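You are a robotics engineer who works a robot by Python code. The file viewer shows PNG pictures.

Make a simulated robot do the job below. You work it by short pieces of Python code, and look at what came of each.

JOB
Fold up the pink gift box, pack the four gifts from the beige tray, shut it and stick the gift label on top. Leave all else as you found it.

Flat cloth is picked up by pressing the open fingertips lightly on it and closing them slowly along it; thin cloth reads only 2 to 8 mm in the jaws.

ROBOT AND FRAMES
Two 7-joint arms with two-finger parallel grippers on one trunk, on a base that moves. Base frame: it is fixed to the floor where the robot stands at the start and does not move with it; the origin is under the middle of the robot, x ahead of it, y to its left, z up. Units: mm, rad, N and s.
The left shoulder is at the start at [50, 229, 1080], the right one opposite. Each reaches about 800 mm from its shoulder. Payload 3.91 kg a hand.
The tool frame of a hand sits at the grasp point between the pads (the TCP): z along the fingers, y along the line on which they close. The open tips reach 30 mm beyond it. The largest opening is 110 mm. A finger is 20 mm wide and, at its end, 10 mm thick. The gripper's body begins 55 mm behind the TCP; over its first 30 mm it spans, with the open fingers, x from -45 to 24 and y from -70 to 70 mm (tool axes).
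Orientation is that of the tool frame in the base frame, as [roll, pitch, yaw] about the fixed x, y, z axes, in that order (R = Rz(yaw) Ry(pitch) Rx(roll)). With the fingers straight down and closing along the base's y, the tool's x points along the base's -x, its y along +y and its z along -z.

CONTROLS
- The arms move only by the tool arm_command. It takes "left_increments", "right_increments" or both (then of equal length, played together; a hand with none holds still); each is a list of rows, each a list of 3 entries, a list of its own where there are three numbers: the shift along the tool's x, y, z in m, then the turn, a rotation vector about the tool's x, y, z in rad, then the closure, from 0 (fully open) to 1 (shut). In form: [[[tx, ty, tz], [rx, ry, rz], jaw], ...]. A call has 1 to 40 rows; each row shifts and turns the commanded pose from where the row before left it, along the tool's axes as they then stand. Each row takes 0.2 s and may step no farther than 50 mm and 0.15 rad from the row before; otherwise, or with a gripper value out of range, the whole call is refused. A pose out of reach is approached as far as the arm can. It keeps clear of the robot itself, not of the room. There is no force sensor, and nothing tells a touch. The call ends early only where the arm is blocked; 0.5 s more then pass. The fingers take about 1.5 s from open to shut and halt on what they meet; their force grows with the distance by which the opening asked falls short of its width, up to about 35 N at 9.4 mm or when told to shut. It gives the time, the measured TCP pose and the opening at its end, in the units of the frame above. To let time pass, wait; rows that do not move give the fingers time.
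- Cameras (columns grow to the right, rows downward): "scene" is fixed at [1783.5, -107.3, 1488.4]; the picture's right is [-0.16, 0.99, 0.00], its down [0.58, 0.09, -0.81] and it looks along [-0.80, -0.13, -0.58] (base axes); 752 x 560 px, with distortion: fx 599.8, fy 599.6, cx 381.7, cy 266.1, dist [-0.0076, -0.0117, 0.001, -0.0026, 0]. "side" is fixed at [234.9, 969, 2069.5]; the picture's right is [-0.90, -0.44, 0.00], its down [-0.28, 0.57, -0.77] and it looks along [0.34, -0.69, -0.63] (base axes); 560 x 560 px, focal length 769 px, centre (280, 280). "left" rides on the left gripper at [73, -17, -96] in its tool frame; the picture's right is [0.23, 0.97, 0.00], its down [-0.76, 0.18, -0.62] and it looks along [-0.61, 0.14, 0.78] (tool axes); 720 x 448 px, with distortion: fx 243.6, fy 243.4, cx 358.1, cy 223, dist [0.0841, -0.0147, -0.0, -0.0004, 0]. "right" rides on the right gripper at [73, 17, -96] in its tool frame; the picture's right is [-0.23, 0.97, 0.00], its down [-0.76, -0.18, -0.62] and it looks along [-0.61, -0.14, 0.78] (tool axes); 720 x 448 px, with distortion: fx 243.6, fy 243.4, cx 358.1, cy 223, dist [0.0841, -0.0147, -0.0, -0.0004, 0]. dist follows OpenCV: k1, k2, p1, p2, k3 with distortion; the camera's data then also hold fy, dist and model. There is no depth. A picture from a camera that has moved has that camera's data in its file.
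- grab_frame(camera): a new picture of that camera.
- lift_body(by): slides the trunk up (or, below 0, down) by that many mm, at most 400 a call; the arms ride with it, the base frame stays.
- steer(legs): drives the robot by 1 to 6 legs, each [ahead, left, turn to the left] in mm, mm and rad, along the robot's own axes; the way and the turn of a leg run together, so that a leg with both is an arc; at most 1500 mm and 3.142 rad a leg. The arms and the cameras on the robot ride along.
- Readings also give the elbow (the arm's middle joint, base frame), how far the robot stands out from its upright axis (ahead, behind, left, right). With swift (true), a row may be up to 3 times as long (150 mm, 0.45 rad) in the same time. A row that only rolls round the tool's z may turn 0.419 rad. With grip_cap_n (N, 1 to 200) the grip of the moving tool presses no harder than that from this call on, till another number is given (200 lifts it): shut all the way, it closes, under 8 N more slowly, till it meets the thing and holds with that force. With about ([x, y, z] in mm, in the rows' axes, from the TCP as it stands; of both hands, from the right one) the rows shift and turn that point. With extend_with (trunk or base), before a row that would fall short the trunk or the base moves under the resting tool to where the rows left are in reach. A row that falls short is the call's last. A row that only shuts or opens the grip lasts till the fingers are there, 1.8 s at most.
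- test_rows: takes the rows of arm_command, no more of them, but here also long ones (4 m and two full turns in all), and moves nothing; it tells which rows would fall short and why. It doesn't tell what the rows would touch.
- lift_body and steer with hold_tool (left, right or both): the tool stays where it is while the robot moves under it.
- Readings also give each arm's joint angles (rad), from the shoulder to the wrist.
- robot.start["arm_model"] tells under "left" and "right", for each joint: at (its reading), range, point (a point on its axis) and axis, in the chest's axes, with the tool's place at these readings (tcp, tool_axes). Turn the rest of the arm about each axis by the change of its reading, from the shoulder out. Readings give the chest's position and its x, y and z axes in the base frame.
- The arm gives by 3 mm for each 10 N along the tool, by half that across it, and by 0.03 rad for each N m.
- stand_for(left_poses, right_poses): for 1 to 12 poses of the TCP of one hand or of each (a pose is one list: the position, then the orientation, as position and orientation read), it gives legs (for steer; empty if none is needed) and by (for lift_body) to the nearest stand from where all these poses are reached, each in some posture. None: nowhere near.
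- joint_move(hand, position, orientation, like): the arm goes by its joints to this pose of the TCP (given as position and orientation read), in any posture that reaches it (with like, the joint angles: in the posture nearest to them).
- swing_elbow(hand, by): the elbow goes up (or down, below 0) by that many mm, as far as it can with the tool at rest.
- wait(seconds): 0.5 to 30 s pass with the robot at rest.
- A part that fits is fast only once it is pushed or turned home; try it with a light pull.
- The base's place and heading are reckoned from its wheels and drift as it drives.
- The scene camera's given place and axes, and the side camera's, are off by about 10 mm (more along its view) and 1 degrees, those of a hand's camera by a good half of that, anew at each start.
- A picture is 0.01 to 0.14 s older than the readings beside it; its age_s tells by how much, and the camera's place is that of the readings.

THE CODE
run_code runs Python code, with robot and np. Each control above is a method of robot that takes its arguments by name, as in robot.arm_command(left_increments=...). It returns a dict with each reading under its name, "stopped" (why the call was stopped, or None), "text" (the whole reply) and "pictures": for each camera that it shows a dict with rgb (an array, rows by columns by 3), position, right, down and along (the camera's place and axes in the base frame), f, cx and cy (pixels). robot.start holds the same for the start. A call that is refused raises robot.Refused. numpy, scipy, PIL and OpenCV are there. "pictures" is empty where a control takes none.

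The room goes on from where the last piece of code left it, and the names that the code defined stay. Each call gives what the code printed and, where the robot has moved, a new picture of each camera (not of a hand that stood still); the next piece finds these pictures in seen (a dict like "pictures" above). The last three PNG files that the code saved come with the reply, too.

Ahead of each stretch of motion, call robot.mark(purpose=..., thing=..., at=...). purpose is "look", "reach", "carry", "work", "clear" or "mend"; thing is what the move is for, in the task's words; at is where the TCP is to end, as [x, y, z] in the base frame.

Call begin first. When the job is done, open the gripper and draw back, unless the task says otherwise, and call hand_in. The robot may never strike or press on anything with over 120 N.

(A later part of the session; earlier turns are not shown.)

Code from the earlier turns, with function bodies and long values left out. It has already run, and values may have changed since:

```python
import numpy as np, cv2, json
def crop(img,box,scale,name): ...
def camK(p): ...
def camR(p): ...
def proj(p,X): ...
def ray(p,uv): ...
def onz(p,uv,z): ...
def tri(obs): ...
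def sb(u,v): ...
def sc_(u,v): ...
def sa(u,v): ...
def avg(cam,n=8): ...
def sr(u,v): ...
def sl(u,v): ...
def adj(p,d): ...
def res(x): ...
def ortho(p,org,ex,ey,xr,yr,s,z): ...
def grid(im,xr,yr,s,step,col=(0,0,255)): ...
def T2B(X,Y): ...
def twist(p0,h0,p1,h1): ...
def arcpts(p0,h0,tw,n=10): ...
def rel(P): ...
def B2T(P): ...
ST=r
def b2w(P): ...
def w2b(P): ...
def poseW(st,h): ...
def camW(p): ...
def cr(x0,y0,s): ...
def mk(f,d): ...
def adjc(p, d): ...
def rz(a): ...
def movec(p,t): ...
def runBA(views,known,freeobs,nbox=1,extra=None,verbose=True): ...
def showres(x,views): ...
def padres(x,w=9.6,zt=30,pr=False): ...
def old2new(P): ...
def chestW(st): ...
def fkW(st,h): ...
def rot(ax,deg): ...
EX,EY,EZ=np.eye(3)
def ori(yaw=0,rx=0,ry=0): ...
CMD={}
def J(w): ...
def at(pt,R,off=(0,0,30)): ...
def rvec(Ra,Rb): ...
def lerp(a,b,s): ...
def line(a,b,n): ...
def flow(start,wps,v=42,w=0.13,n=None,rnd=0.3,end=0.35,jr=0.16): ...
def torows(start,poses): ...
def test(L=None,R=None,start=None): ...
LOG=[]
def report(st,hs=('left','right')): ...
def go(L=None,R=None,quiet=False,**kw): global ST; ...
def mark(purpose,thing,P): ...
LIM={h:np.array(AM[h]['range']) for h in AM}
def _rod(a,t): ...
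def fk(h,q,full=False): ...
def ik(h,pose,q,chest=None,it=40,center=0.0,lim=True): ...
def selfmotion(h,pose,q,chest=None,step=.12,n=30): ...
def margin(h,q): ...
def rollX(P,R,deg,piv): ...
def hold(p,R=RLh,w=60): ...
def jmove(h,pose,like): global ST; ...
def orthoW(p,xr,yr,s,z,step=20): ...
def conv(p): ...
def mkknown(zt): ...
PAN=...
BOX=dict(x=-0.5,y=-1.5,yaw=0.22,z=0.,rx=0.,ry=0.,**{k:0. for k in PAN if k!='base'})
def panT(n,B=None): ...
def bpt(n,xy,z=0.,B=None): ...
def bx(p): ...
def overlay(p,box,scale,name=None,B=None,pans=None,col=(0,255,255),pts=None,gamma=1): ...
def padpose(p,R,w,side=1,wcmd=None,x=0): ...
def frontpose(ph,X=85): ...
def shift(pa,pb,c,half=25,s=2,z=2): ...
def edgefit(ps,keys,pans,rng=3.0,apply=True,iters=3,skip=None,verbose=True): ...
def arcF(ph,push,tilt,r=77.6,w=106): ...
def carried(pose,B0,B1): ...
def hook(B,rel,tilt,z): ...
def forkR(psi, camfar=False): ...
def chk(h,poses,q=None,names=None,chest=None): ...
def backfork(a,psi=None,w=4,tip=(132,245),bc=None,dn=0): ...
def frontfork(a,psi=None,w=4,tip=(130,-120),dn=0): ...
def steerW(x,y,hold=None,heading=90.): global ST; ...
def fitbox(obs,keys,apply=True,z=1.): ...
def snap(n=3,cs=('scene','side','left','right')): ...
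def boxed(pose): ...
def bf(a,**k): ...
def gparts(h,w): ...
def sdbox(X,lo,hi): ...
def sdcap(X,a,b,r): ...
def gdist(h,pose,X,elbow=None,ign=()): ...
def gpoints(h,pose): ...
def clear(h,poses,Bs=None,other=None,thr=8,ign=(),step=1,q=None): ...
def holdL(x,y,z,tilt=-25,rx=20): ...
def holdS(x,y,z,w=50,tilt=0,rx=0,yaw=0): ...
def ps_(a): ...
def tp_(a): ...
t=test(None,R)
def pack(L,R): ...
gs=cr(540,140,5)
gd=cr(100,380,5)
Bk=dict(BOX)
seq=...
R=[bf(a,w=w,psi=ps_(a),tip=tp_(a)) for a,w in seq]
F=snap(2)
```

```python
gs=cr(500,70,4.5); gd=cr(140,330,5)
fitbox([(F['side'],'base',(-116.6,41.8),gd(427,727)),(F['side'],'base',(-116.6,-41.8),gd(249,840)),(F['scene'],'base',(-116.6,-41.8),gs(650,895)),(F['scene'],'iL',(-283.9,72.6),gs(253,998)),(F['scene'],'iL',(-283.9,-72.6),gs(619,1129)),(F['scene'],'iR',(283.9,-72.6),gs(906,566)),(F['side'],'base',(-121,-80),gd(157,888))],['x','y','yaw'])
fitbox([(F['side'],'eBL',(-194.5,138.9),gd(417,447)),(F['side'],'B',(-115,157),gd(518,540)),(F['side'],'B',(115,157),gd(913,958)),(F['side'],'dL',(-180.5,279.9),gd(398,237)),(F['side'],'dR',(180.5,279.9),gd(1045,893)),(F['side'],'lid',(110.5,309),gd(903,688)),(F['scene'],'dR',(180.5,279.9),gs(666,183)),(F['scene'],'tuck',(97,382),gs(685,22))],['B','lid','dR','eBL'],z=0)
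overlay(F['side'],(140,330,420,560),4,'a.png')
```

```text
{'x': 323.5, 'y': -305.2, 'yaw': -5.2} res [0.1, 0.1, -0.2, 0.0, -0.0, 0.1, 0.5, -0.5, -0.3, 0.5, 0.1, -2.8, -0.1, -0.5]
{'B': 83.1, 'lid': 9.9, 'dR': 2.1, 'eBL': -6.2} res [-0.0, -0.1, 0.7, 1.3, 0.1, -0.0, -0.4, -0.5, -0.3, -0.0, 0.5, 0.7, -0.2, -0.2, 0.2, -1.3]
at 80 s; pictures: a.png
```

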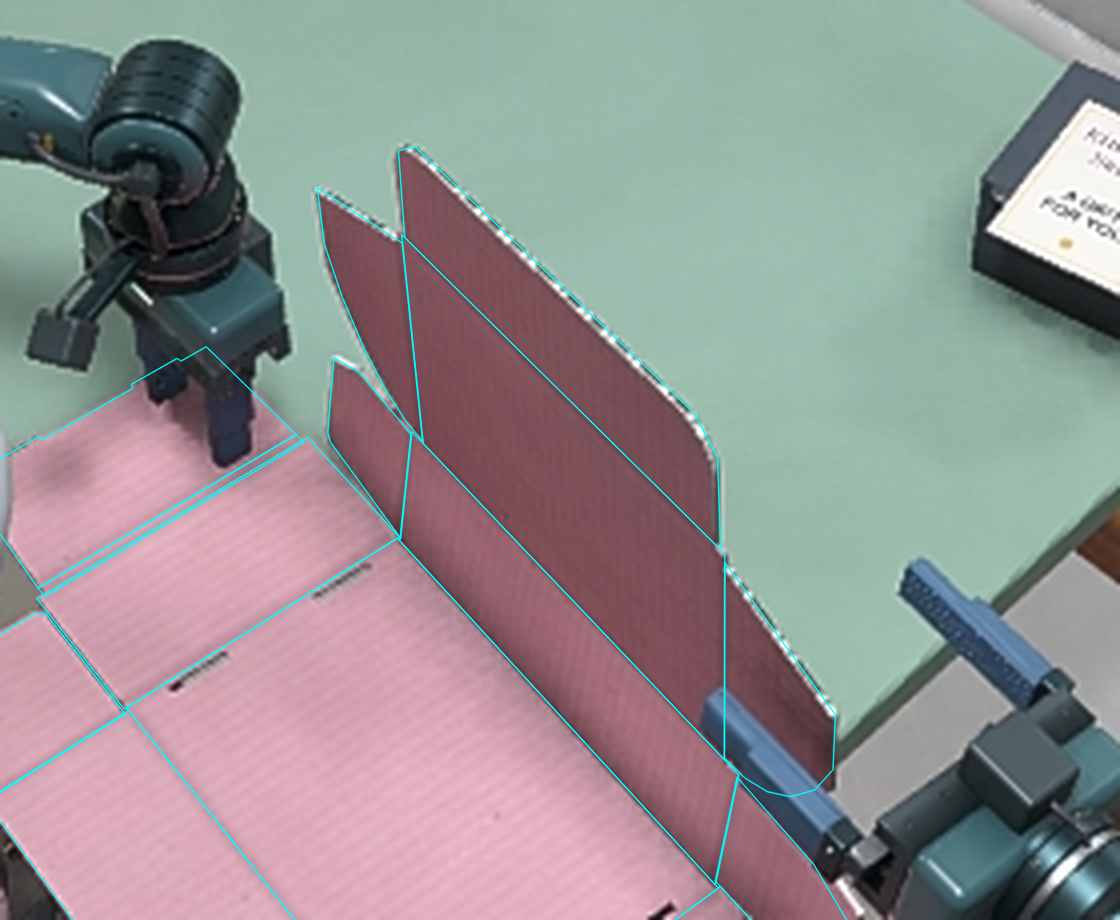

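```python
def dirR(d,xhint):
    z=np.array(d,float); z/=np.linalg.norm(z); x=np.array(xhint,float); x-=z*(x@z); x/=np.linalg.norm(x); return np.c_[x,np.cross(z,x),z]
def inbox(R): return panT('base')[0]@R
def finger_touch(h,R,w,n,xy,B=None,side=-1,off=(0,0,30),parts=('f+','f-','F+','F-'),press=0.):
    """hand pose whose fingers just touch panel n from its outside (side=-1) with point `off` over flat point xy"""
    Rp,tp=panT(n,B); poly=np.array(PAN[n][3],np.float32)
    g_=np.array([(a,b) for a in np.arange(xy[0]-90,xy[0]+90,1.5) for b in np.arange(xy[1]-90,xy[1]+90,1.5)])
    m=np.zeros((1000,1000),np.uint8); cv2.fillPoly(m,[(poly+500).round().astype(np.int32)],1); g_=g_[m[(g_[:,1]+500).round().astype(int),(g_[:,0]+500).round().astype(int)]>0]
    e_=np.vstack([np.linspace(a,b,max(2,int(np.linalg.norm(b-a)/1.5))) for a,b in zip(poly,np.roll(poly,-1,0))])
    X=np.c_[np.vstack([g_,e_]),np.full(len(g_)+len(e_),side*1.1)]@Rp.T+tp; gp=gparts(h,w); s=90.
    for k in range(60):
        P=at(Rp@[xy[0],xy[1],side*s]+tp,R,off); Xt=(X-P)@R; d=min(sdbox(Xt,*gp[k]).min() for k in parts)
        if d<.8: break
        s-=d-.5
    s-=d+press
    return [at(Rp@[xy[0],xy[1],side*s]+tp,R,off),R,J(w)]
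def bodyclear(h,pose,ch):
    G=(gpoints(h,pose)-ch[0])@ch[1]
    a=(np.linalg.norm((G-[15,0,0])/[155,165,190],axis=1)-1).min()*160
    b=sdbox(G,(-130,-150,-420),(115,150,-200)).min()
    return round(min(a,b))
DZ=90; ch=(chestW(ST)[0]+[0,0,DZ],chestW(ST)[1])
def frontpush(ph,X=72):
    az=np.interp(ph,[0,60,150],[42,45,50]); el=np.interp(ph,[0,50,90,150],[22,32,42,52])
    d=[-np.cos(np.radians(az))*np.cos(np.radians(el)),np.sin(np.radians(az))*np.cos(np.radians(el)),-np.sin(np.radians(el))]
    R=inbox(dirR(d,(0,0,1))); return finger_touch('right',R,0,'F',(X,-79-np.interp(ph,[0,40,90,150],[57,57,60,62])),dict(BOX,F=ph))
phs=list(range(0,151,15)); RF=[frontpush(p) for p in phs]
Lh=holdS(-35,22,0,w=50,rx=10)
q=np.array([1.0,1.0,-1.,2.,2.,-1.2,1.5])
for p,a in zip(RF,phs):
    q,e,el=ik('right',p,q,ch,it=50,center=.1); print(a,(panT('base')[0].T@(p[0]+30*p[1][:,2]-panT('base')[1])),np.round(q,2).tolist(),round(e),'body',bodyclear('right',p,ch))
ST_keep=ST; ST=dict(ST); ST['chest position']=list(np.array(ST['chest position'])+[0,0,DZ])
clear('right',RF,[{'F':a} for a in phs],other=[Lh],ign={'F':('f+','f-','F+','F-')},q=[1.0,1.0,-1.,2.,2.,-1.2,1.5])
clear('left',[Lh]*len(phs),[{'F':a} for a in phs],ign={'base':('f+','f-','F+','F-')})
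ST=ST_keep
```

```text
0 [  72.  -136.   -34.1] [-0.83, 0.51, -0.44, 2.24, 0.57, -0.13, 2.53] 0 body -26
15 [  72.  -141.1  -11.6] [-0.93, 0.39, -0.36, 2.36, 0.56, -0.3, 2.45] 0 body -30
30 [  72.  -139.4    9.4] [-0.97, 0.3, -0.33, 2.46, 0.46, -0.46, 2.49] 0 body -27
45 [  72.  -132.3   27.8] [-0.96, 0.22, -0.32, 2.51, 0.36, -0.64, 2.54] 21 body -23
60 [  72.  -121.4   42.7] [-0.92, 0.14, -0.33, 2.51, 0.27, -0.83, 2.58] 62 body -16
75 [  72.  -108.3   53.3] [-0.84, 0.05, -0.35, 2.51, 0.18, -1.05, 2.62] 85 body 0
90 [ 72.  -92.4  60. ] [-0.71, -0.03, -0.37, 2.51, 0.11, -1.26, 2.65] 86 body 22
105 [ 72.  -74.2  61.4] [-0.57, -0.08, -0.37, 2.51, 0.07, -1.4, 2.68] 67 body 38
120 [ 72.  -55.9  57.1] [-0.45, -0.11, -0.35, 2.51, 0.05, -1.5, 2.71] 38 body 51
135 [ 72.  -40.3  48.2] [-0.37, -0.13, -0.34, 2.51, 0.03, -1.56, 2.73] 8 body 64
150 [ 72.  -28.7  37. ] [-0.32, -0.15, -0.33, 2.47, 0.01, -1.59, 2.74] 0 body 75
right clearance: 0: eFR/rail:-6; 1: eFR/rail:2 | q [-0.26, -0.0, -0.38, 2.47, 0.06, -1.58, 2.89] [ 545. -691.   45.]
left clearance: 0: table:-1; 1: table:-1; 2: table:-1; 3: table:-1; 4: table:-1; 5: table:-1; 6: table:-1; 7: table:-1; 8: table:-1; 9: table:-1; 10: table:-1 | q [1.28, 0.4, -1.69, 1.9, -2.08, 1.42, -1.68] [  -8. -349.  263.]
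at 80 s; pictures: none, as the robot has not moved
```

```python
import inspect
from PIL import Image
P=snap(3)
print(P.keys(), P['scene'].keys())
Image.fromarray(P['scene']['rgb'].astype(np.uint8)).resize((1504,1120),Image.LANCZOS).save('s_scene.png')
Image.fromarray(P['side']['rgb'].astype(np.uint8)).resize((1120,1120),Image.LANCZOS).save('s_side.png')
im=np.vstack([P['left']['rgb'],P['right']['rgb']]).astype(np.uint8)
Image.fromarray(im).save('s_hands.png')
print(ST['text'])
```

```text
dict_keys(['scene', 'side', 'left', 'right']) dict_keys(['position', 'right', 'down', 'along', 'f', 'cx', 'cy', 'fy', 'dist', 'model', 'age_s', 'rgb'])
time: 80.2
left_position: [854.7, 124.8, 852.8]
left_orientation: [-3.139, 0.005, 1.202]
left_grip_width: 44.5
left_joint angles: [1.438, 0.948, -1.525, 1.881, -1.665, 1.529, -2.244]
left_elbow: [1137.1, 234.4, 1056.5]
right_position: [456.0, 226.0, 989.9]
right_orientation: [1.089, 1.413, 0.7]
right_grip_width: 108.4
right_joint angles: [0.529, 0.737, -0.325, 1.641, 2.368, -1.201, -1.091]
right_elbow: [302.3, 585.5, 887.8]
right joints allow a turn about the tool's z of: [4.363, -2.094]
trunk travel left (down, up): [-301.0, 202.0]
robot x, y, heading: [773.7, 615.9, -1.901]
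stands out: [544.0, 295.0, 531.0, 503.0]
chest position: [771.8, 619.3, 1079.7]
chest axes: [[-0.3248, -0.9458, 0.0009], [0.9458, -0.3248, 0.0008], [-0.0004, 0.0011, 1.0]]
at 80 s; pictures: s_scene.png, s_side.png, s_hands.png
```

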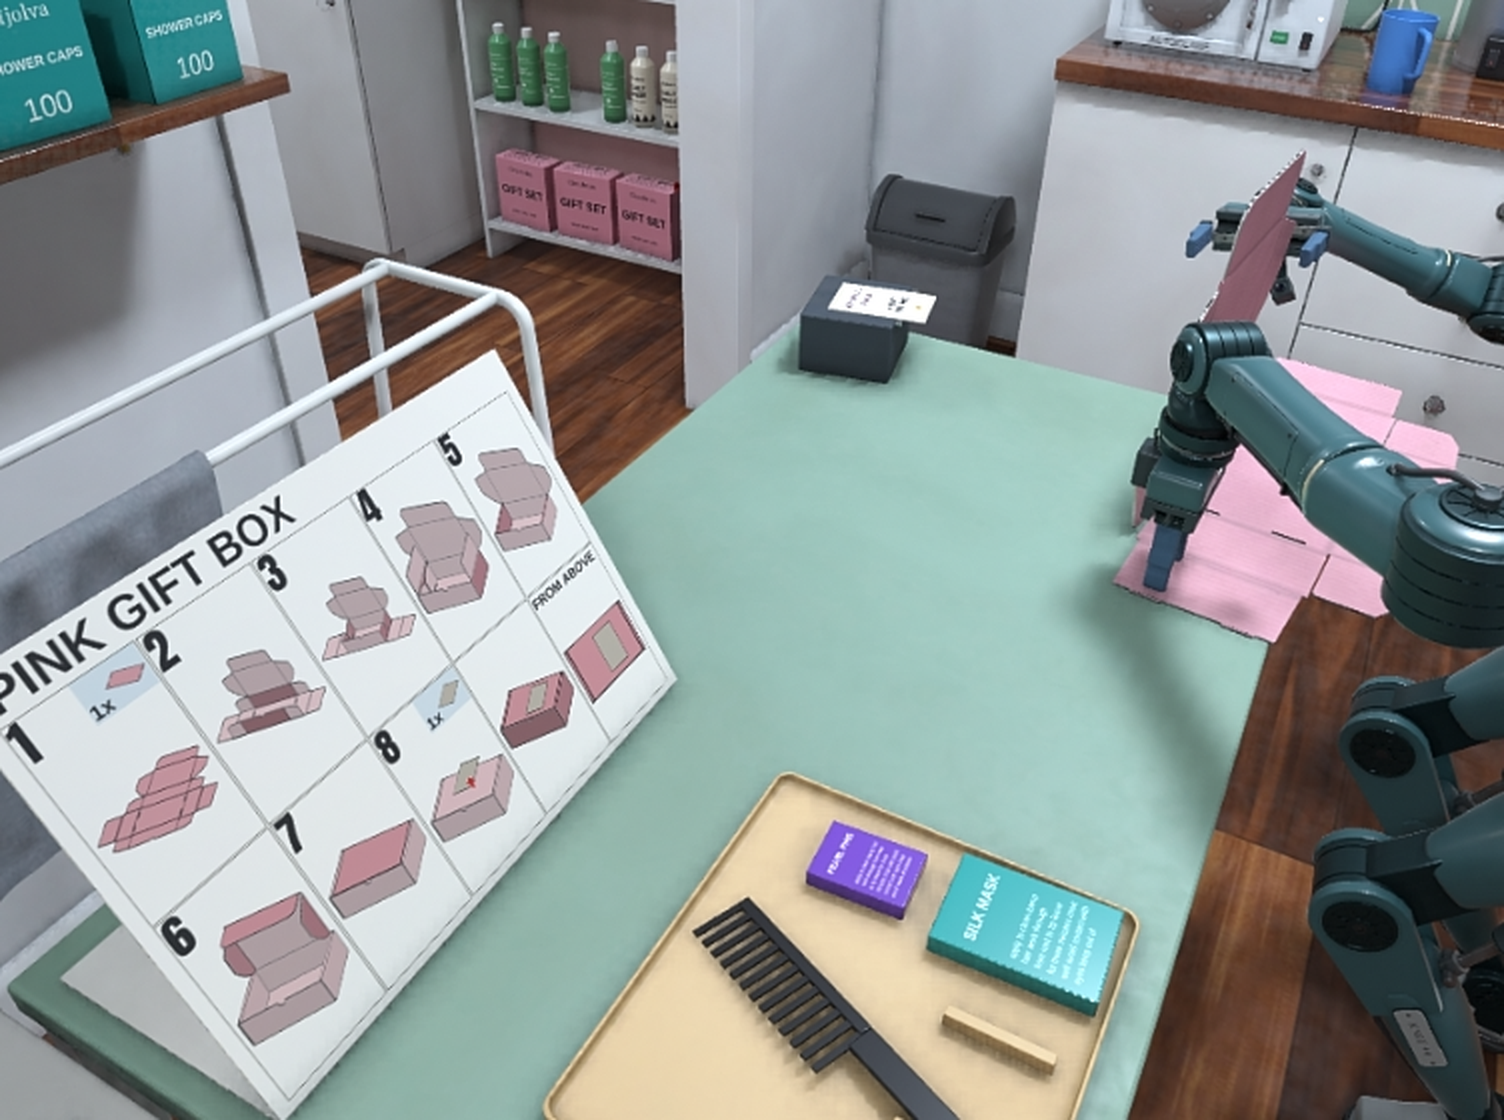

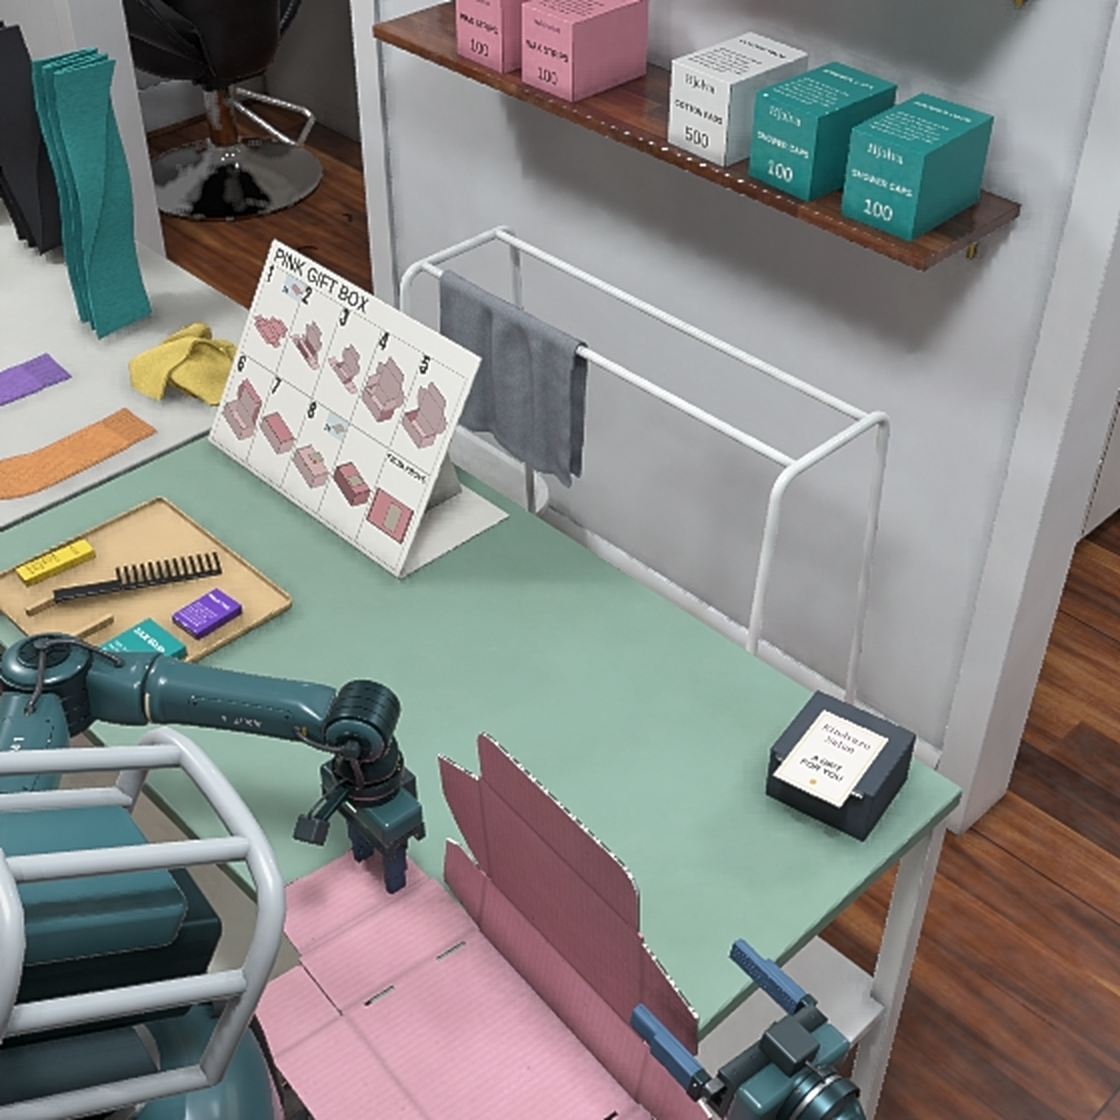

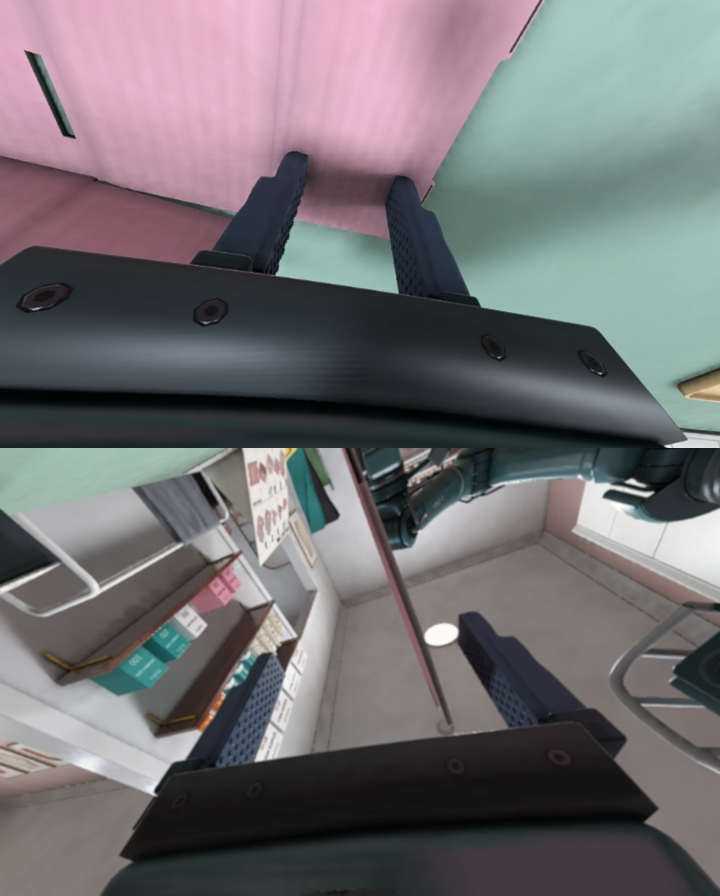

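```python
import time
for c,s in LOG[-14:]:
    Pp,Rr=c['right'][0],c['right'][1]
    tip=Pp+30*Rr[:,2]; Rb,tb=panT('base'); t=Rb.T@(tip-tb)
    print(s['time'],tip.round(),'ang',round(np.degrees(np.arctan2(t[2],t[1]-79))),'w',s['right_grip_width'])
print(b2w(ST['right_elbow']),b2w(ST['left_elbow']))
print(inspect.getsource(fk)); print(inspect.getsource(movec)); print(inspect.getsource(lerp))
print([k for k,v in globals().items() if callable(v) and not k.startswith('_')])
```

```text
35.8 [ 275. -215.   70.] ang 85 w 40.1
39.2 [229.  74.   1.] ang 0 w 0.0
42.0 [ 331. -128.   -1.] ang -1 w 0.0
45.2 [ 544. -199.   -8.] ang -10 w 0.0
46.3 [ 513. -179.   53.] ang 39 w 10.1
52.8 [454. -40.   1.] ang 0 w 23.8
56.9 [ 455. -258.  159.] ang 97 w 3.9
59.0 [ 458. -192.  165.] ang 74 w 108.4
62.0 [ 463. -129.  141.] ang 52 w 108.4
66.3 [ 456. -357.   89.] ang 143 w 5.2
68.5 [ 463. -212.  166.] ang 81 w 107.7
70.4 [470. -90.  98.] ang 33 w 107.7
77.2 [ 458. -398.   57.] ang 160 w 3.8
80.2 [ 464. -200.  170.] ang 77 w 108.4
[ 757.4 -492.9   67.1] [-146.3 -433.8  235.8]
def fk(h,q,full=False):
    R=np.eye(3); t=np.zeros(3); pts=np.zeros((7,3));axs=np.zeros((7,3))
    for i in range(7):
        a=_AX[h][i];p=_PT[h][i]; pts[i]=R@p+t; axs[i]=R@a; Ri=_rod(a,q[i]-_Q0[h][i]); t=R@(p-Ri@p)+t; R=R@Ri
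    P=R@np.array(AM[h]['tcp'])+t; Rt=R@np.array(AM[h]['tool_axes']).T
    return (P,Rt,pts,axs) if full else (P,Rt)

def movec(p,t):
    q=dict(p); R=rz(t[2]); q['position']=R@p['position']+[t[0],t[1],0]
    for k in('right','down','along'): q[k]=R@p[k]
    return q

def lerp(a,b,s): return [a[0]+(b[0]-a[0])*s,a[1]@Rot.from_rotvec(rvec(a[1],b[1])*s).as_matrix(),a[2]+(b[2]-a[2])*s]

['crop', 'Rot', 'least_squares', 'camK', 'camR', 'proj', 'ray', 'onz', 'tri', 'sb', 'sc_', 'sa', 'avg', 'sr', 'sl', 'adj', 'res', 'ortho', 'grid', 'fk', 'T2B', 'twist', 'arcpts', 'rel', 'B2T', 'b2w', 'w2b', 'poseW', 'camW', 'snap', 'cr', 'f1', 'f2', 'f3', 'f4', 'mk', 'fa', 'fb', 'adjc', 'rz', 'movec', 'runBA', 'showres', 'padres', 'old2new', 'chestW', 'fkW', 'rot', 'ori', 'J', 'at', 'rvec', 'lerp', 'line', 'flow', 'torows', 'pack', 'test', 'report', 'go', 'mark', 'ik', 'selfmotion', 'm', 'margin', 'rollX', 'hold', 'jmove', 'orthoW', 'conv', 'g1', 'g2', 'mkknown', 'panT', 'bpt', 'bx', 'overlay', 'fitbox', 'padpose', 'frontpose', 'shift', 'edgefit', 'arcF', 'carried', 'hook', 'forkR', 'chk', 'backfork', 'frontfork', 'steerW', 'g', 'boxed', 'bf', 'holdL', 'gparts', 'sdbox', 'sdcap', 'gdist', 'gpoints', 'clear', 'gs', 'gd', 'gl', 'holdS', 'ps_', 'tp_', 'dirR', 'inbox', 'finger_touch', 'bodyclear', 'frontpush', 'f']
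at 80 s; pictures: none, as the robot has not moved
```

```python
c0,Rc0=chestW(ST); print(c0)
def CH(x,y,z=260.): return (np.array([x,y,z]),Rc0)
def simik(h,poses,q,chest,show=3,center=0.0,names=None):
    q=np.array(q); worst=9; out=[]
    for i,p in enumerate(poses):
        q,e,el=ik(h,p,q,chest,it=30,center=center); m=margin(h,q); worst=min(worst,m)
        if i%show==0 or i==len(poses)-1 or e>2: print(' ',i,np.round(q,2).tolist(),'e',round(e),'m',round(m,2),'elb',el.round(),'body',bodyclear(h,p,chest))
    return q
def frontpush(ph,X=62):
    az=np.interp(ph,[0,60,150],[45,48,50]); el=np.interp(ph,[0,50,90,150],[20,30,40,52])
    d=[-np.cos(np.radians(az))*np.cos(np.radians(el)),np.sin(np.radians(az))*np.cos(np.radians(el)),-np.sin(np.radians(el))]
    R=inbox(dirR(d,(0,0,1))); return finger_touch('right',R,0,'F',(X,-79-np.interp(ph,[0,40,90,150],[55,55,58,60])),dict(BOX,F=ph))
phs=[0,10,20,32,45,60,75,90,105,120,133,143,152]
FP=[frontpush(p) for p in phs]
Rb,tb=panT('base')
for p,f in zip(phs,FP): print(p,(Rb.T@(f[0]+30*f[1][:,2]-tb)).round())
ch=CH(325,-820)
dy=np.array([0,-820-c0[1],0])
w1=[CMD['right'][0]+[85,-5,0],CMD['right'][1],CMD['right'][2]]
q=simik('right',line(CMD['right'],w1,3),ST['right_joint angles'],(c0,Rc0))
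w1b=[w1[0]+dy,w1[1],w1[2]]
pre=[FP[0][0]-55*FP[0][1][:,2]+[0,0,-22],FP[0][1],1.]
mid=lerp(w1b,pre,.5); mid[0]=np.array([560,-470,110.])
path=flow(w1b,[mid,pre]); print(len(path))
q=simik('right',path,q,ch)
q=simik('right',FP,q,ch,1)
```

```text
[ 324.7 -678.2  259. ]
0 [  62. -134.  -31.]
10 [  62. -138.  -17.]
20 [  62. -139.   -3.]
32 [  62. -136.   13.]
45 [  62. -130.   27.]
60 [  62. -120.   41.]
75 [  62. -108.   51.]
90 [ 62. -92.  58.]
105 [ 62. -75.  59.]
120 [ 62. -57.  55.]
133 [ 62. -43.  48.]
143 [ 62. -35.  41.]
152 [ 62. -29.  34.]
  0 [0.51, 0.77, -0.29, 1.6, 2.41, -1.26, -1.11] e 0 m 0.46 elb [ 766. -500.   71.] body 284
  2 [0.49, 0.84, -0.22, 1.5, 2.48, -1.39, -1.16] e 0 m 0.38 elb [ 782. -511.   83.] body 304
26
  0 [0.44, 0.85, -0.2, 1.54, 2.51, -1.36, -1.12] e 0 m 0.35 elb [ 784. -662.   81.] body 300
  3 [0.17, 0.9, -0.12, 1.71, 2.66, -1.16, -0.91] e 0 m 0.2 elb [ 796. -716.   73.] body 269
  6 [-0.12, 0.94, -0.01, 1.89, 2.81, -0.95, -0.75] e 0 m 0.05 elb [ 805. -770.   76.] body 212
  9 [-0.4, 0.91, 0.13, 2.07, 2.86, -0.77, -0.53] e 0 m 0.0 elb [ 800. -824.   79.] body 173
  12 [-0.63, 0.85, 0.2, 2.22, 2.86, -0.58, -0.28] e 0 m 0.0 elb [ 790. -871.   86.] body 139
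  15 [-0.69, 0.83, 0.08, 2.33, 2.86, -0.32, -0.09] e 0 m 0.0 elb [ 784. -885.   86.] body 115
  18 [-0.65, 0.83, -0.12, 2.4, 2.86, -0.05, 0.12] e 0 m 0.0 elb [ 782. -880.   80.] body 101
  21 [-0.53, 0.85, -0.36, 2.43, 2.86, 0.22, 0.39] e 0 m 0.0 elb [ 782. -858.   69.] body 63
  24 [-0.31, 0.89, -0.64, 2.42, 2.86, 0.44, 0.71] e 0 m 0.0 elb [ 787. -817.   60.] body 39
  25 [-0.28, 0.89, -0.68, 2.42, 2.86, 0.47, 0.76] e 0 m 0.0 elb [ 788. -810.   59.] body 37
  0 [0.1, 0.85, -0.96, 2.33, 2.86, 0.6, 0.88] e 0 m 0.0 elb [ 775. -735.   44.] body 58
  1 [0.28, 0.9, -1.12, 2.4, 2.86, 0.73, 0.99] e 2 m 0.0 elb [ 786. -704.   64.] body 56
  2 [0.55, 0.95, -1.35, 2.45, 2.86, 0.85, 1.13] e 8 m 0.0 elb [ 793. -663.   93.] body 60
  3 [0.95, 0.95, -1.68, 2.5, 2.86, 0.97, 1.32] e 24 m 0.0 elb [ 793. -610.  142.] body 72
  4 [1.46, 0.85, -2.09, 2.51, 2.86, 1.05, 1.6] e 44 m 0.0 elb [ 776. -555.  223.] body 86
  5 [2.08, 0.44, -2.57, 2.51, 2.86, 1.05, 2.24] e 54 m 0.0 elb [ 678. -512.  380.] body 85
  6 [2.34, 0.2, -2.57, 2.51, 2.86, 0.93, 2.58] e 122 m 0.0 elb [ 606. -538.  460.] body 93
  7 [2.48, 0.09, -2.57, 2.48, 2.86, 0.76, 2.78] e 139 m 0.0 elb [ 569. -565.  493.] body 108
  8 [2.52, 0.05, -2.57, 2.41, 2.86, 0.62, 2.86] e 144 m 0.0 elb [ 559. -576.  502.] body 126
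  9 [2.52, 0.03, -2.57, 2.33, 2.86, 0.49, 2.9] e 148 m 0.0 elb [ 554. -576.  503.] body 146
  10 [2.51, 0.02, -2.57, 2.26, 2.86, 0.4, 2.93] e 152 m 0.0 elb [ 549. -572.  499.] body 162
  11 [2.49, 0.01, -2.57, 2.21, 2.86, 0.35, 2.95] e 155 m 0.0 elb [ 545. -568.  496.] body 173
  12 [2.47, -0.0, -2.57, 2.17, 2.86, 0.31, 2.95] e 158 m 0.0 elb [ 542. -563.  492.] body 181
at 80 s; pictures: none, as the robot has not moved
```

```python
def dvec(az,el,s=1):
    az,el=np.radians(az),np.radians(el); return np.array([-s*np.cos(az)*np.cos(el),np.sin(az)*np.cos(el),-np.sin(el)])
def bp(tip,R,w): return boxed([at(tip,R),R,J(w)])
keys={'F0':FP[0],'F45':FP[4],'F90':FP[7],'F150':FP[-1],
 'eF0':bp((170,-100,38),dirR(dvec(25,18),(0,0,1)),10),'eF160':bp((75,-70,38),dirR(dvec(5,18),(0,0,1)),20),
 'eB0':bp((170,100,40),dirR(dvec(10,10),(0,0,1)),10),'eB160':bp((78,70,40),dirR(dvec(15,10),(0,0,1)),20),
 's0':bp((262,0,-20),dirR(dvec(0,25),(0,-1,0)),0),'s1':bp((150,0,75),dirR(dvec(0,25),(0,-1,0)),65),'s2':bp((119,0,15),dirR(dvec(0,90),(0,-1,0)),8)}
def chain(h,keys,q,ch,center=.05,n=5):
    out=[];prev=None;worst=9;emax=0
    for k,p in keys.items():
        for pp in (line(prev,p,n) if prev else [p]):
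            q,e,el=ik(h,pp,q,ch,it=20 if prev else 80,center=center); worst=min(worst,margin(h,q)); emax=max(emax,e)
        out.append((k,q.copy(),e,el)); prev=p
    return out,worst,emax
rng=np.random.default_rng(0); res_=[]
ch=CH(325,-820)
for i in range(30):
    q0=rng.uniform(LIM['right'][:,0],LIM['right'][:,1]); q0,e,el=ik('right',FP[0],q0,ch,it=80,center=.1)
    if e>1: continue
    o,w_,em=chain('right',keys,q0,ch); res_.append((em>2,-w_,o,em))
res_.sort(key=lambda r:r[:2]); shown=[]
for bad,w_,o,em in res_:
    if any(np.abs(o[0][1]-s).max()<.5 for s in shown): continue
    shown.append(o[0][1]); print('worst',round(-w_,2),'emax',round(em))
    if len(shown)<4:
        for k,q,e,el in o: print('  ',k,np.round(q,2).tolist(),round(e),el.round())
```

```text
worst 0.0 emax 2
   F0 [-0.46, 0.06, -0.22, 2.33, 0.6, -0.8, 2.49] 0 [ 569. -888.  -27.]
   F45 [-0.28, -0.1, -0.27, 2.51, 0.29, -1.31, 2.71] 2 [ 518. -834.  -42.]
   F90 [0.1, -0.2, -0.26, 2.43, 0.15, -1.76, 2.81] 0 [ 486. -720.  -39.]
   F150 [0.35, -0.21, -0.2, 2.11, 0.11, -1.87, 2.83] 0 [ 484. -648.  -17.]
   eF0 [-0.09, 0.14, 0.34, 2.22, 1.34, -1.51, 2.23] 0 [ 604. -777.  -47.]
   eF160 [0.22, 0.25, -0.04, 1.91, 1.43, -1.47, 2.18] 0 [ 629. -685.  -29.]
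   eB0 [0.67, 0.35, -0.02, 1.06, 1.66, -1.5, 1.77] 0 [ 659. -572.   44.]
   eB160 [0.5, 0.26, -0.13, 1.41, 1.56, -1.21, 1.98] 0 [ 631. -608.    6.]
   s0 [0.45, 0.64, -0.08, 1.27, 1.76, -1.66, 0.13] 0 [ 738. -643.   44.]
   s1 [0.59, 0.61, -0.26, 1.58, 1.76, -1.48, 0.53] 0 [ 726. -610.   56.]
   s2 [1.21, 0.45, -1.12, 1.53, 1.22, -1.83, 1.06] 0 [ 671. -498.  166.]
worst 0.0 emax 13
   F0 [0.01, 0.8, -0.86, 2.33, -0.19, -0.59, -2.4] 0 [ 766. -753.   33.]
   F45 [0.34, 0.8, -0.94, 2.51, 0.13, -1.05, -2.42] 2 [ 765. -681.   50.]
   F90 [0.71, 0.72, -0.94, 2.43, 0.54, -1.34, -2.43] 0 [ 745. -602.   82.]
   F150 [0.93, 0.64, -1.03, 2.11, 0.79, -1.38, -2.52] 0 [ 725. -556.  114.]
   eF0 [1.84, 1.38, -2.47, 2.22, 0.66, 0.24, -2.66] 0 [ 856. -697.  263.]
   eF160 [1.68, 0.95, -2.24, 1.91, 0.35, 0.45, -2.24] 0 [ 796. -576.  269.]
   eB0 [1.45, 0.77, -2.03, 1.06, 0.31, 1.04, -2.07] 0 [ 757. -538.  223.]
   eB160 [1.39, 0.79, -1.89, 1.41, 0.33, 0.6, -2.14] 0 [ 760. -542.  213.]
   s0 [0.59, 0.92, -0.61, 1.27, -0.96, 1.37, -3.0] 13 [ 795. -646.  108.]
   s1 [0.66, 0.76, -0.47, 1.58, -1.22, 1.32, -2.65] 0 [ 759. -613.   87.]
   s2 [1.28, 0.47, -1.23, 1.53, -1.84, 1.76, -2.06] 0 [ 678. -495.  184.]
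worst 0.0 emax 3
   F0 [-0.45, 0.07, -0.23, 2.33, -2.55, 0.8, -0.64] 0 [ 572. -887.  -27.]
   F45 [-0.25, -0.01, -0.3, 2.51, -2.85, 1.28, -0.34] 2 [ 546. -827.  -45.]
   F90 [0.28, 0.27, -0.48, 2.43, -2.75, 1.62, 0.18] 0 [ 628. -669.  -25.]
   F150 [0.64, 0.42, -0.67, 2.11, -2.52, 1.61, 0.36] 0 [ 668. -585.   37.]
   eF0 [-0.2, 1.09, -0.14, 2.22, -1.29, 0.53, -0.93] 0 [ 827. -778.  112.]
   eF160 [0.39, 0.76, -0.54, 1.91, -1.31, 0.92, -1.0] 0 [ 761. -666.   53.]
   eB0 [0.73, 0.57, -0.45, 1.06, -1.06, 1.27, -1.45] 0 [ 714. -579.   74.]
   eB160 [0.6, 0.54, -0.53, 1.41, -1.2, 0.91, -1.23] 0 [ 705. -601.   46.]
   s0 [0.46, 0.72, -0.2, 1.27, -1.27, 1.58, -3.0] 3 [ 755. -646.   58.]
   s1 [0.59, 0.63, -0.29, 1.58, -1.36, 1.46, -2.61] 0 [ 731. -611.   60.]
   s2 [1.22, 0.45, -1.14, 1.53, -1.91, 1.82, -2.08] 0 [ 673. -497.  169.]
worst 0.0 emax 13
at 80 s; pictures: none, as the robot has not moved
```

```python
def frontpush(ph,X=66,B=None):
    az=np.interp(ph,[0,60,150],[40,40,40]); el=np.interp(ph,[0,50,90,150],[28,34,42,50])
    R=inbox(dirR(dvec(az,el),(0,0,1))@rot(EZ,ROLL)); return finger_touch('right',R,0,'F',(X,-79-np.interp(ph,[0,40,90,150],[54,55,58,60])),dict(B or BOX,F=ph))
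for ROLL in (-90,90):
    print(ROLL,frontpush(0)[1][:,0].round(2))
ROLL=-90 if (dirR(dvec(40,28),(0,0,1))@rot(EZ,-90))[1,0]<0 else 90
ROLL*=0.8
FP=[frontpush(p) for p in phs]
for p,f in zip(phs,FP): print(p,(Rb.T@(f[0]+30*f[1][:,2]-tb)).round(),end='; ')
print()
YS=-840; ch=CH(325,YS); dy=np.array([0,YS-c0[1],0])
q=simik('right',line(CMD['right'],w1,3),ST['right_joint angles'],(c0,Rc0))
w1b=[w1[0]+dy,w1[1],w1[2]]
pre=[FP[0][0]-42*FP[0][1][:,2]+[0,-4,-24],FP[0][1],1.]
mid=lerp(w1b,pre,.55); mid[0]=np.array([530,-505,70.]); 
print(mid[1][:,2].round(2))
path=flow(w1b,[mid,pre]); print(len(path))
q=simik('right',path,q,ch)
q=simik('right',FP,q,ch,2)
HL=holdS(-22,24,-4.5,w=90,rx=8)
_ST=ST
ST=dict(ST); ST['chest position']=w2b(ch[0]).tolist()
clear('right',path,other=[HL],thr=10,q=ik('right',w1b,ST['right_joint angles'])[0])
clear('right',FP,Bs=[{'F':p} for p in phs],other=[HL],ign={'F':('f+','f-','F+','F-')},thr=10,q=q)
clear('left',[HL]*len(phs),Bs=[{'F':p} for p in phs],ign={'base':('f+','f-','F+','F-')},thr=12)
ST=_ST
```

```text
-90 [-0.7 -0.7  0. ]
90 [0.7 0.7 0. ]
0 [  66. -133.  -45.]; 10 [  66. -139.  -27.]; 20 [  66. -141.  -10.]; 32 [  66. -139.    8.]; 45 [  66. -132.   25.]; 60 [  66. -121.   40.]; 75 [  66. -108.   51.]; 90 [ 66. -93.  58.]; 105 [ 66. -76.  60.]; 120 [ 66. -58.  56.]; 133 [ 66. -44.  49.]; 143 [ 66. -35.  41.]; 152 [ 66. -30.  35.]; 
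  0 [0.51, 0.77, -0.29, 1.6, 2.41, -1.26, -1.11] e 0 m 0.46 elb [ 766. -500.   71.] body 284
  2 [0.49, 0.84, -0.22, 1.5, 2.48, -1.39, -1.16] e 0 m 0.38 elb [ 782. -511.   83.] body 304
[-0.8  0.6 -0.1]
18
  0 [0.42, 0.86, -0.2, 1.57, 2.49, -1.33, -1.12] e 0 m 0.37 elb [ 787. -688.   81.] body 297
  3 [0.01, 0.98, -0.06, 1.87, 2.57, -0.99, -0.93] e 0 m 0.29 elb [ 811. -767.   87.] body 243
  6 [-0.41, 1.05, 0.1, 2.13, 2.62, -0.67, -0.77] e 0 m 0.24 elb [ 824. -830.  113.] body 163
  9 [-0.68, 1.11, 0.13, 2.32, 2.63, -0.35, -0.6] e 0 m 0.2 elb [ 832. -859.  141.] body 102
  12 [-0.3, 1.23, -0.45, 2.38, 2.69, 0.09, -0.42] e 0 m 0.13 elb [ 843. -805.  148.] body 74
  15 [0.39, 1.15, -1.22, 2.37, 2.86, 0.47, -0.23] e 0 m 0.0 elb [ 829. -728.  130.] body 85
  17 [0.66, 1.09, -1.52, 2.35, 2.86, 0.59, -0.05] e 1 m 0.0 elb [ 820. -689.  134.] body 80
  0 [1.0, 0.96, -1.79, 2.28, 2.86, 0.66, 0.12] e 4 m 0.0 elb [ 796. -628.  151.] body 101
  1 [1.27, 0.93, -2.04, 2.34, 2.86, 0.74, 0.27] e 4 m 0.0 elb [ 791. -600.  192.] body 100
  2 [1.56, 0.84, -2.28, 2.39, 2.86, 0.8, 0.46] e 5 m 0.0 elb [ 774. -571.  244.] body 102
  3 [1.85, 0.69, -2.5, 2.42, 2.86, 0.83, 0.71] e 4 m 0.0 elb [ 741. -547.  311.] body 109
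  4 [2.03, 0.58, -2.57, 2.44, 2.86, 0.8, 0.87] e 28 m 0.0 elb [ 715. -544.  362.] body 109
  5 [2.19, 0.49, -2.57, 2.43, 2.86, 0.71, 1.0] e 70 m 0.0 elb [ 690. -553.  409.] body 117
  6 [2.33, 0.4, -2.57, 2.4, 2.86, 0.6, 1.14] e 97 m 0.0 elb [ 663. -567.  446.] body 129
  7 [2.41, 0.33, -2.57, 2.35, 2.86, 0.48, 1.25] e 110 m 0.0 elb [ 643. -578.  469.] body 146
  8 [2.42, 0.3, -2.57, 2.28, 2.86, 0.38, 1.3] e 112 m 0.0 elb [ 635. -580.  475.] body 165
  9 [2.41, 0.28, -2.57, 2.2, 2.86, 0.3, 1.33] e 114 m 0.0 elb [ 628. -576.  473.] body 185
  10 [2.38, 0.26, -2.57, 2.13, 2.86, 0.24, 1.34] e 114 m 0.0 elb [ 623. -570.  468.] body 201
  11 [2.36, 0.24, -2.57, 2.08, 2.86, 0.2, 1.35] e 116 m 0.0 elb [ 618. -564.  464.] body 212
  12 [2.34, 0.23, -2.57, 2.05, 2.86, 0.18, 1.36] e 117 m 0.0 elb [ 614. -560.  460.] body 219
right clearance: 11: eFR/f-:6; 12: eFR/f-:2; 13: eFR/f+:8; 14: F/f+:-1 eFR/f+:-2; 15: F/F+:10 eFR/F+:8 | q [0.62, 1.09, -1.47, 2.35, 2.86, 0.59, -0.08] [ 819. -694.  129.]
right clearance: 0: eFR/motor:1; 1: eFR/F+:6 | q [2.34, 0.23, -2.57, 2.05, 2.86, 0.18, 1.36] [ 614. -560.  460.]
left clearance: 0: table:-5; 1: table:-5; 2: table:-5; 3: table:-5; 4: table:-5; 5: table:-5; 6: table:-5; 7: table:-5; 8: table:-5; 9: table:-5; 10: table:-5; 11: table:-5; 12: table:-5 | q [1.46, 0.19, -1.54, 1.21, -1.79, 1.45, -2.21] [  56. -484.  226.]
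at 80 s; pictures: none, as the robot has not moved
```

```python
def HR(az,el,roll=0,s=1):
    "box-frame hand orientation: az from -X*s toward +Y, el down, roll 0 = camera up, -90 = camera toward the robot"
    a,e=np.radians(az),np.radians(el); up=(-s*np.cos(a)*np.sin(e),np.sin(a)*np.sin(e),np.cos(e))
    return dirR(dvec(az,el,s),up)@rot(EZ,s*roll)
def BP(tip,az,el,roll,w,s=1): return bp((s*tip[0],tip[1],tip[2]),HR(az,el,roll,s),w)
def tipb(p):
    Rb,tb=panT('base'); return Rb.T@(p[0]+30*p[1][:,2]-tb)
def frontpush(ph,X=66,B=None):
    az=np.interp(ph,[0,60,150],[42,40,40]); el=np.interp(ph,[0,50,90,150],[32,36,42,50])
    R=inbox(HR(az,el,-80)); return finger_touch('right',R,0,'F',(X,-79-np.interp(ph,[0,40,90,150],[60,56,58,60])),dict(B or BOX,F=ph))
FP=[frontpush(p) for p in phs]
for p,f in zip(phs,FP): print(p,tipb(f).round(),end='; ')
print(tipb(w1b))
w1=lerp(CMD['right'],BP((228,92,165),0,0,-180,108),1.); print(tipb(CMD['right']),np.degrees(rvec(CMD['right'][1],w1[1])))
w1b=[w1[0]+dy,w1[1],w1[2]]; print(tipb(w1b))
q=simik('right',line(CMD['right'],w1,3),ST['right_joint angles'],(c0,Rc0))
def appr(start): return flow(start,[BP((175,-150,70),10,30,-140,50),BP((105,-192,-5),28,38,-105,0),BP((84,-180,-52),40,33,-84,0),[FP[0][0]+[0,0,-7],FP[0][1],1.]],v=46,w=.14)
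path=appr(w1b); print(len(path))
q1=simik('right',path,q,ch)
q=simik('right',FP,q1,ch,2)
ST=dict(ST); ST['chest position']=w2b(ch[0]).tolist()
clear('right',path,other=[HL],thr=10,q=ik('right',w1b,ST['right_joint angles'])[0])
clear('right',FP,Bs=[{'F':p} for p in phs],other=[HL],ign={'F':('f+','f-','F+','F-')},thr=10,q=q1)
ST=_ST
```

```text
0 [  66. -139.  -45.]; 10 [  66. -144.  -26.]; 20 [  66. -144.  -10.]; 32 [  66. -141.    7.]; 45 [  66. -134.   24.]; 60 [  66. -123.   40.]; 75 [  66. -108.   52.]; 90 [ 66. -93.  58.]; 105 [ 66. -75.  60.]; 120 [ 66. -57.  56.]; 133 [ 66. -44.  48.]; 143 [ 66. -36.  42.]; 152 [ 66. -30.  35.]; [230.3 -40.9 169.7]
[130.5 117.4 169.7] [ 1.7  4.  -8.1]
[242.8 -69.1 165. ]
  0 [0.47, 0.8, -0.26, 1.65, 2.4, -1.25, -1.14] e 0 m 0.47 elb [ 772. -510.   72.] body 276
  2 [0.35, 0.92, -0.11, 1.64, 2.46, -1.36, -1.26] e 0 m 0.4 elb [ 799. -544.   88.] body 282
19
  0 [0.3, 0.96, -0.11, 1.7, 2.45, -1.3, -1.21] e 0 m 0.41 elb [ 806. -717.   93.] body 276
  3 [0.09, 1.18, -0.13, 2.0, 2.35, -0.96, -0.84] e 0 m 0.51 elb [ 839. -759.  141.] body 248
  6 [0.15, 1.35, -0.36, 2.23, 2.09, -0.71, -0.28] e 0 m 0.28 elb [ 855. -759.  190.] body 172
  9 [0.25, 1.32, -0.61, 2.4, 1.46, -0.55, 0.6] e 0 m 0.11 elb [ 851. -751.  177.] body 103
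  12 [0.14, 1.07, -0.65, 2.5, 0.8, -0.78, 1.41] e 0 m 0.02 elb [ 820. -751.  104.] body 64
  15 [-0.09, 0.81, -0.61, 2.44, 0.44, -0.82, 1.75] e 0 m 0.07 elb [ 771. -793.   38.] body 67
  18 [-0.05, 0.59, -0.59, 2.3, 0.35, -0.86, 1.87] e 0 m 0.21 elb [ 716. -787.   -5.] body 94
  0 [-0.04, 0.59, -0.59, 2.32, 0.36, -0.88, 1.88] e 0 m 0.19 elb [ 716. -784.   -5.] body 95
  2 [0.03, 0.59, -0.57, 2.41, 0.41, -1.05, 1.91] e 0 m 0.1 elb [ 716. -765.   -4.] body 101
  4 [0.18, 0.56, -0.55, 2.44, 0.52, -1.23, 1.94] e 0 m 0.07 elb [ 711. -725.   -1.] body 105
  6 [0.38, 0.52, -0.54, 2.38, 0.66, -1.41, 1.95] e 0 m 0.14 elb [ 698. -672.   11.] body 124
  8 [0.53, 0.48, -0.55, 2.24, 0.74, -1.5, 1.93] e 0 m 0.27 elb [ 686. -634.   26.] body 159
  10 [0.6, 0.45, -0.57, 2.1, 0.77, -1.51, 1.88] e 0 m 0.42 elb [ 678. -614.   35.] body 197
  12 [0.63, 0.43, -0.59, 2.02, 0.77, -1.51, 1.84] e 0 m 0.5 elb [ 673. -608.   38.] body 215
right clearance: 18: F/F+:5 eFR/motor:7 | q [-0.05, 0.59, -0.6, 2.3, 0.35, -0.86, 1.88] [ 717. -786.   -5.]
right clearance: 0: eFR/F+:9 | q [0.63, 0.43, -0.59, 2.02, 0.77, -1.51, 1.84] [ 673. -608.   38.]
at 80 s; pictures: none, as the robot has not moved
```

```python
print('start in W',b2w([0,0,0]),b2w([100,0,0]))
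for uv in [(1057/2,62/2),(1500/2,128/2)]:
    for z in (30,80,130): print(uv,z,onz(P['scene'],uv,z).round())
print(P['scene']['position'],P['side']['position'])
```

```text
start in W [ 851.8  159.2 -820.7] [ 757.3  126.6 -820.7]
(528.5, 31.0) 30 [1693.  370.   30.]
(528.5, 31.0) 80 [1493.  315.   80.]
(528.5, 31.0) 130 [1292.  260.  130.]
(750.0, 64.0) 30 [1714. -464.   30.]
(750.0, 64.0) 80 [1512. -454.   80.]
(750.0, 64.0) 130 [1310. -444.  130.]
[-866.6 -334.2  668.6] [ 946.2 -820.  1252.1]
at 80 s; pictures: none, as the robot has not moved
```

```python
ims=[]
for c in ('left','right'):
    p=camW(robot.start['pictures'][c]); im=p['rgb'].copy()
    for X in np.arange(-50,751,50):
        for Y in np.arange(-1250,-940,50):
            pt=np.array([X,Y,-820.]); Xc=camR(p)@(pt-p['position'])
            if Xc[2]>10 and np.hypot(Xc[0],Xc[1])<1.9*Xc[2]:
                u=proj(p,[pt])[0]; cv2.circle(im,(int(u[0]),int(u[1])),1,(255,255,0),-1)
    ims.append(im)
Image.fromarray(np.vstack(ims)).resize((1080,1344),Image.LANCZOS).save('a.png')
```

```text
at 80 s; pictures: a.png
```

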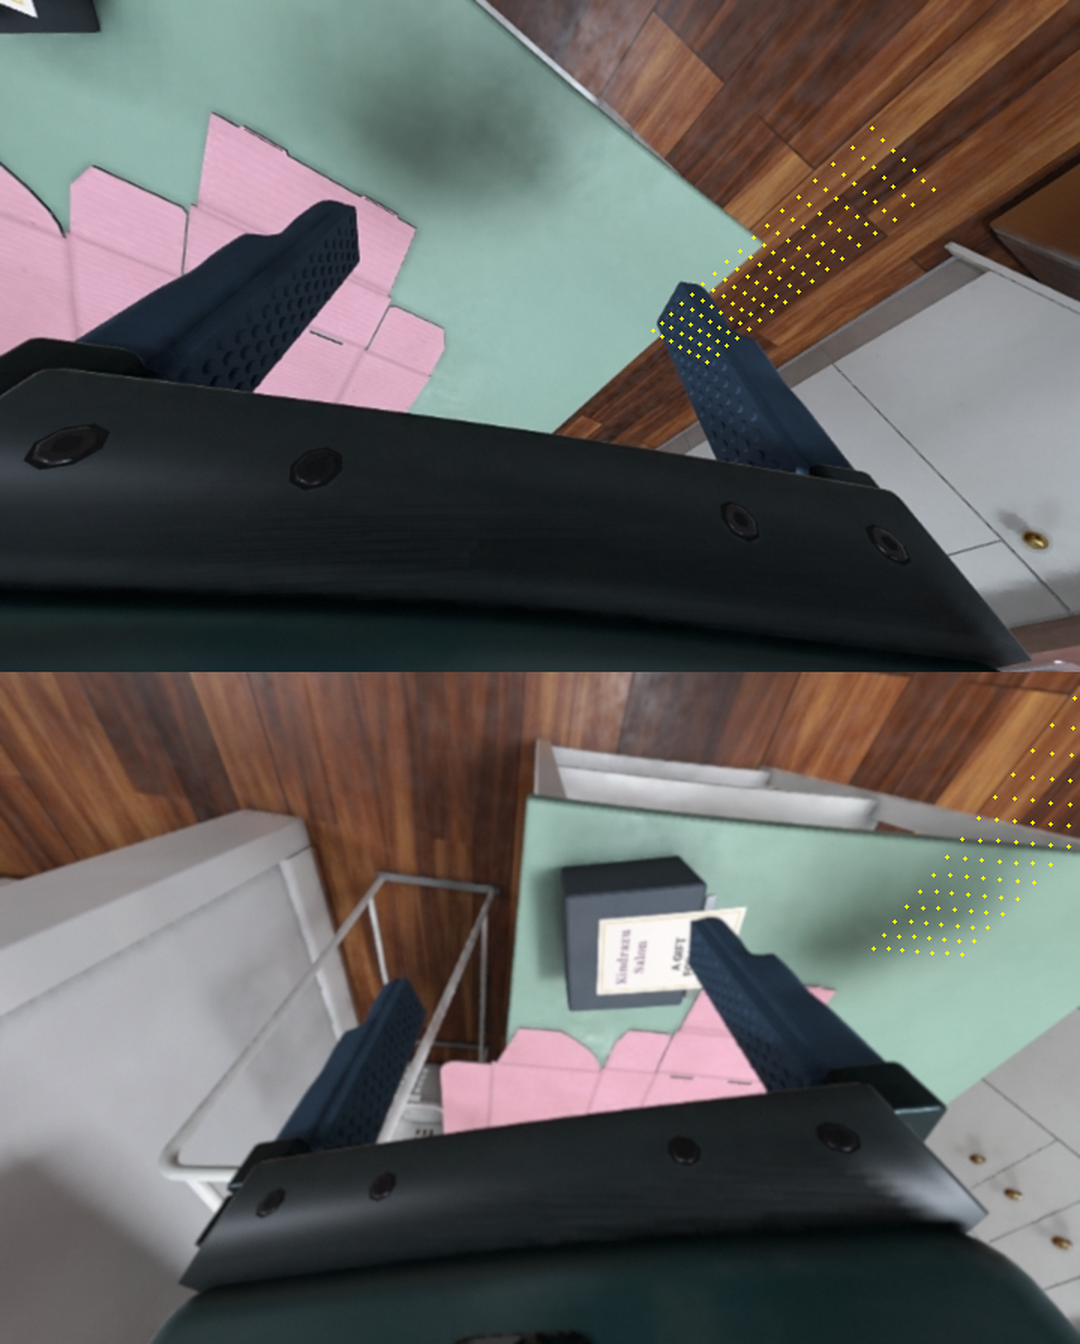

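```python
HL=holdS(-42,24,-5.3,w=90,rx=8); HLup=holdS(-42,24,22,w=90,rx=8)
pL=flow(CMD['left'],[holdS(-238,38,22,w=50,rx=2),holdS(-150,18,34,w=72,rx=8),HLup],v=44)
pR=flow(CMD['right'],[BP((205,112,168),2,-2,-178,108),BP((245,70,160),2,4,-172,100)],n=len(pL))
print(len(pL),len(pR))
clear('left',pL,thr=10); clear('right',pR,thr=10); test(pL,pR)
```

```text
7 7
left clearance: ok | q [1.48, 0.44, -1.54, 1.97, -1.79, 1.58, -1.71] [ -18. -341.  234.]
right clearance: ok | q [0.2, 1.05, -0.03, 1.73, 2.51, -1.31, -1.15] [ 822. -577.  110.]
TEST 7 rows: every row is in reach
at 80 s; pictures: scene, side
```

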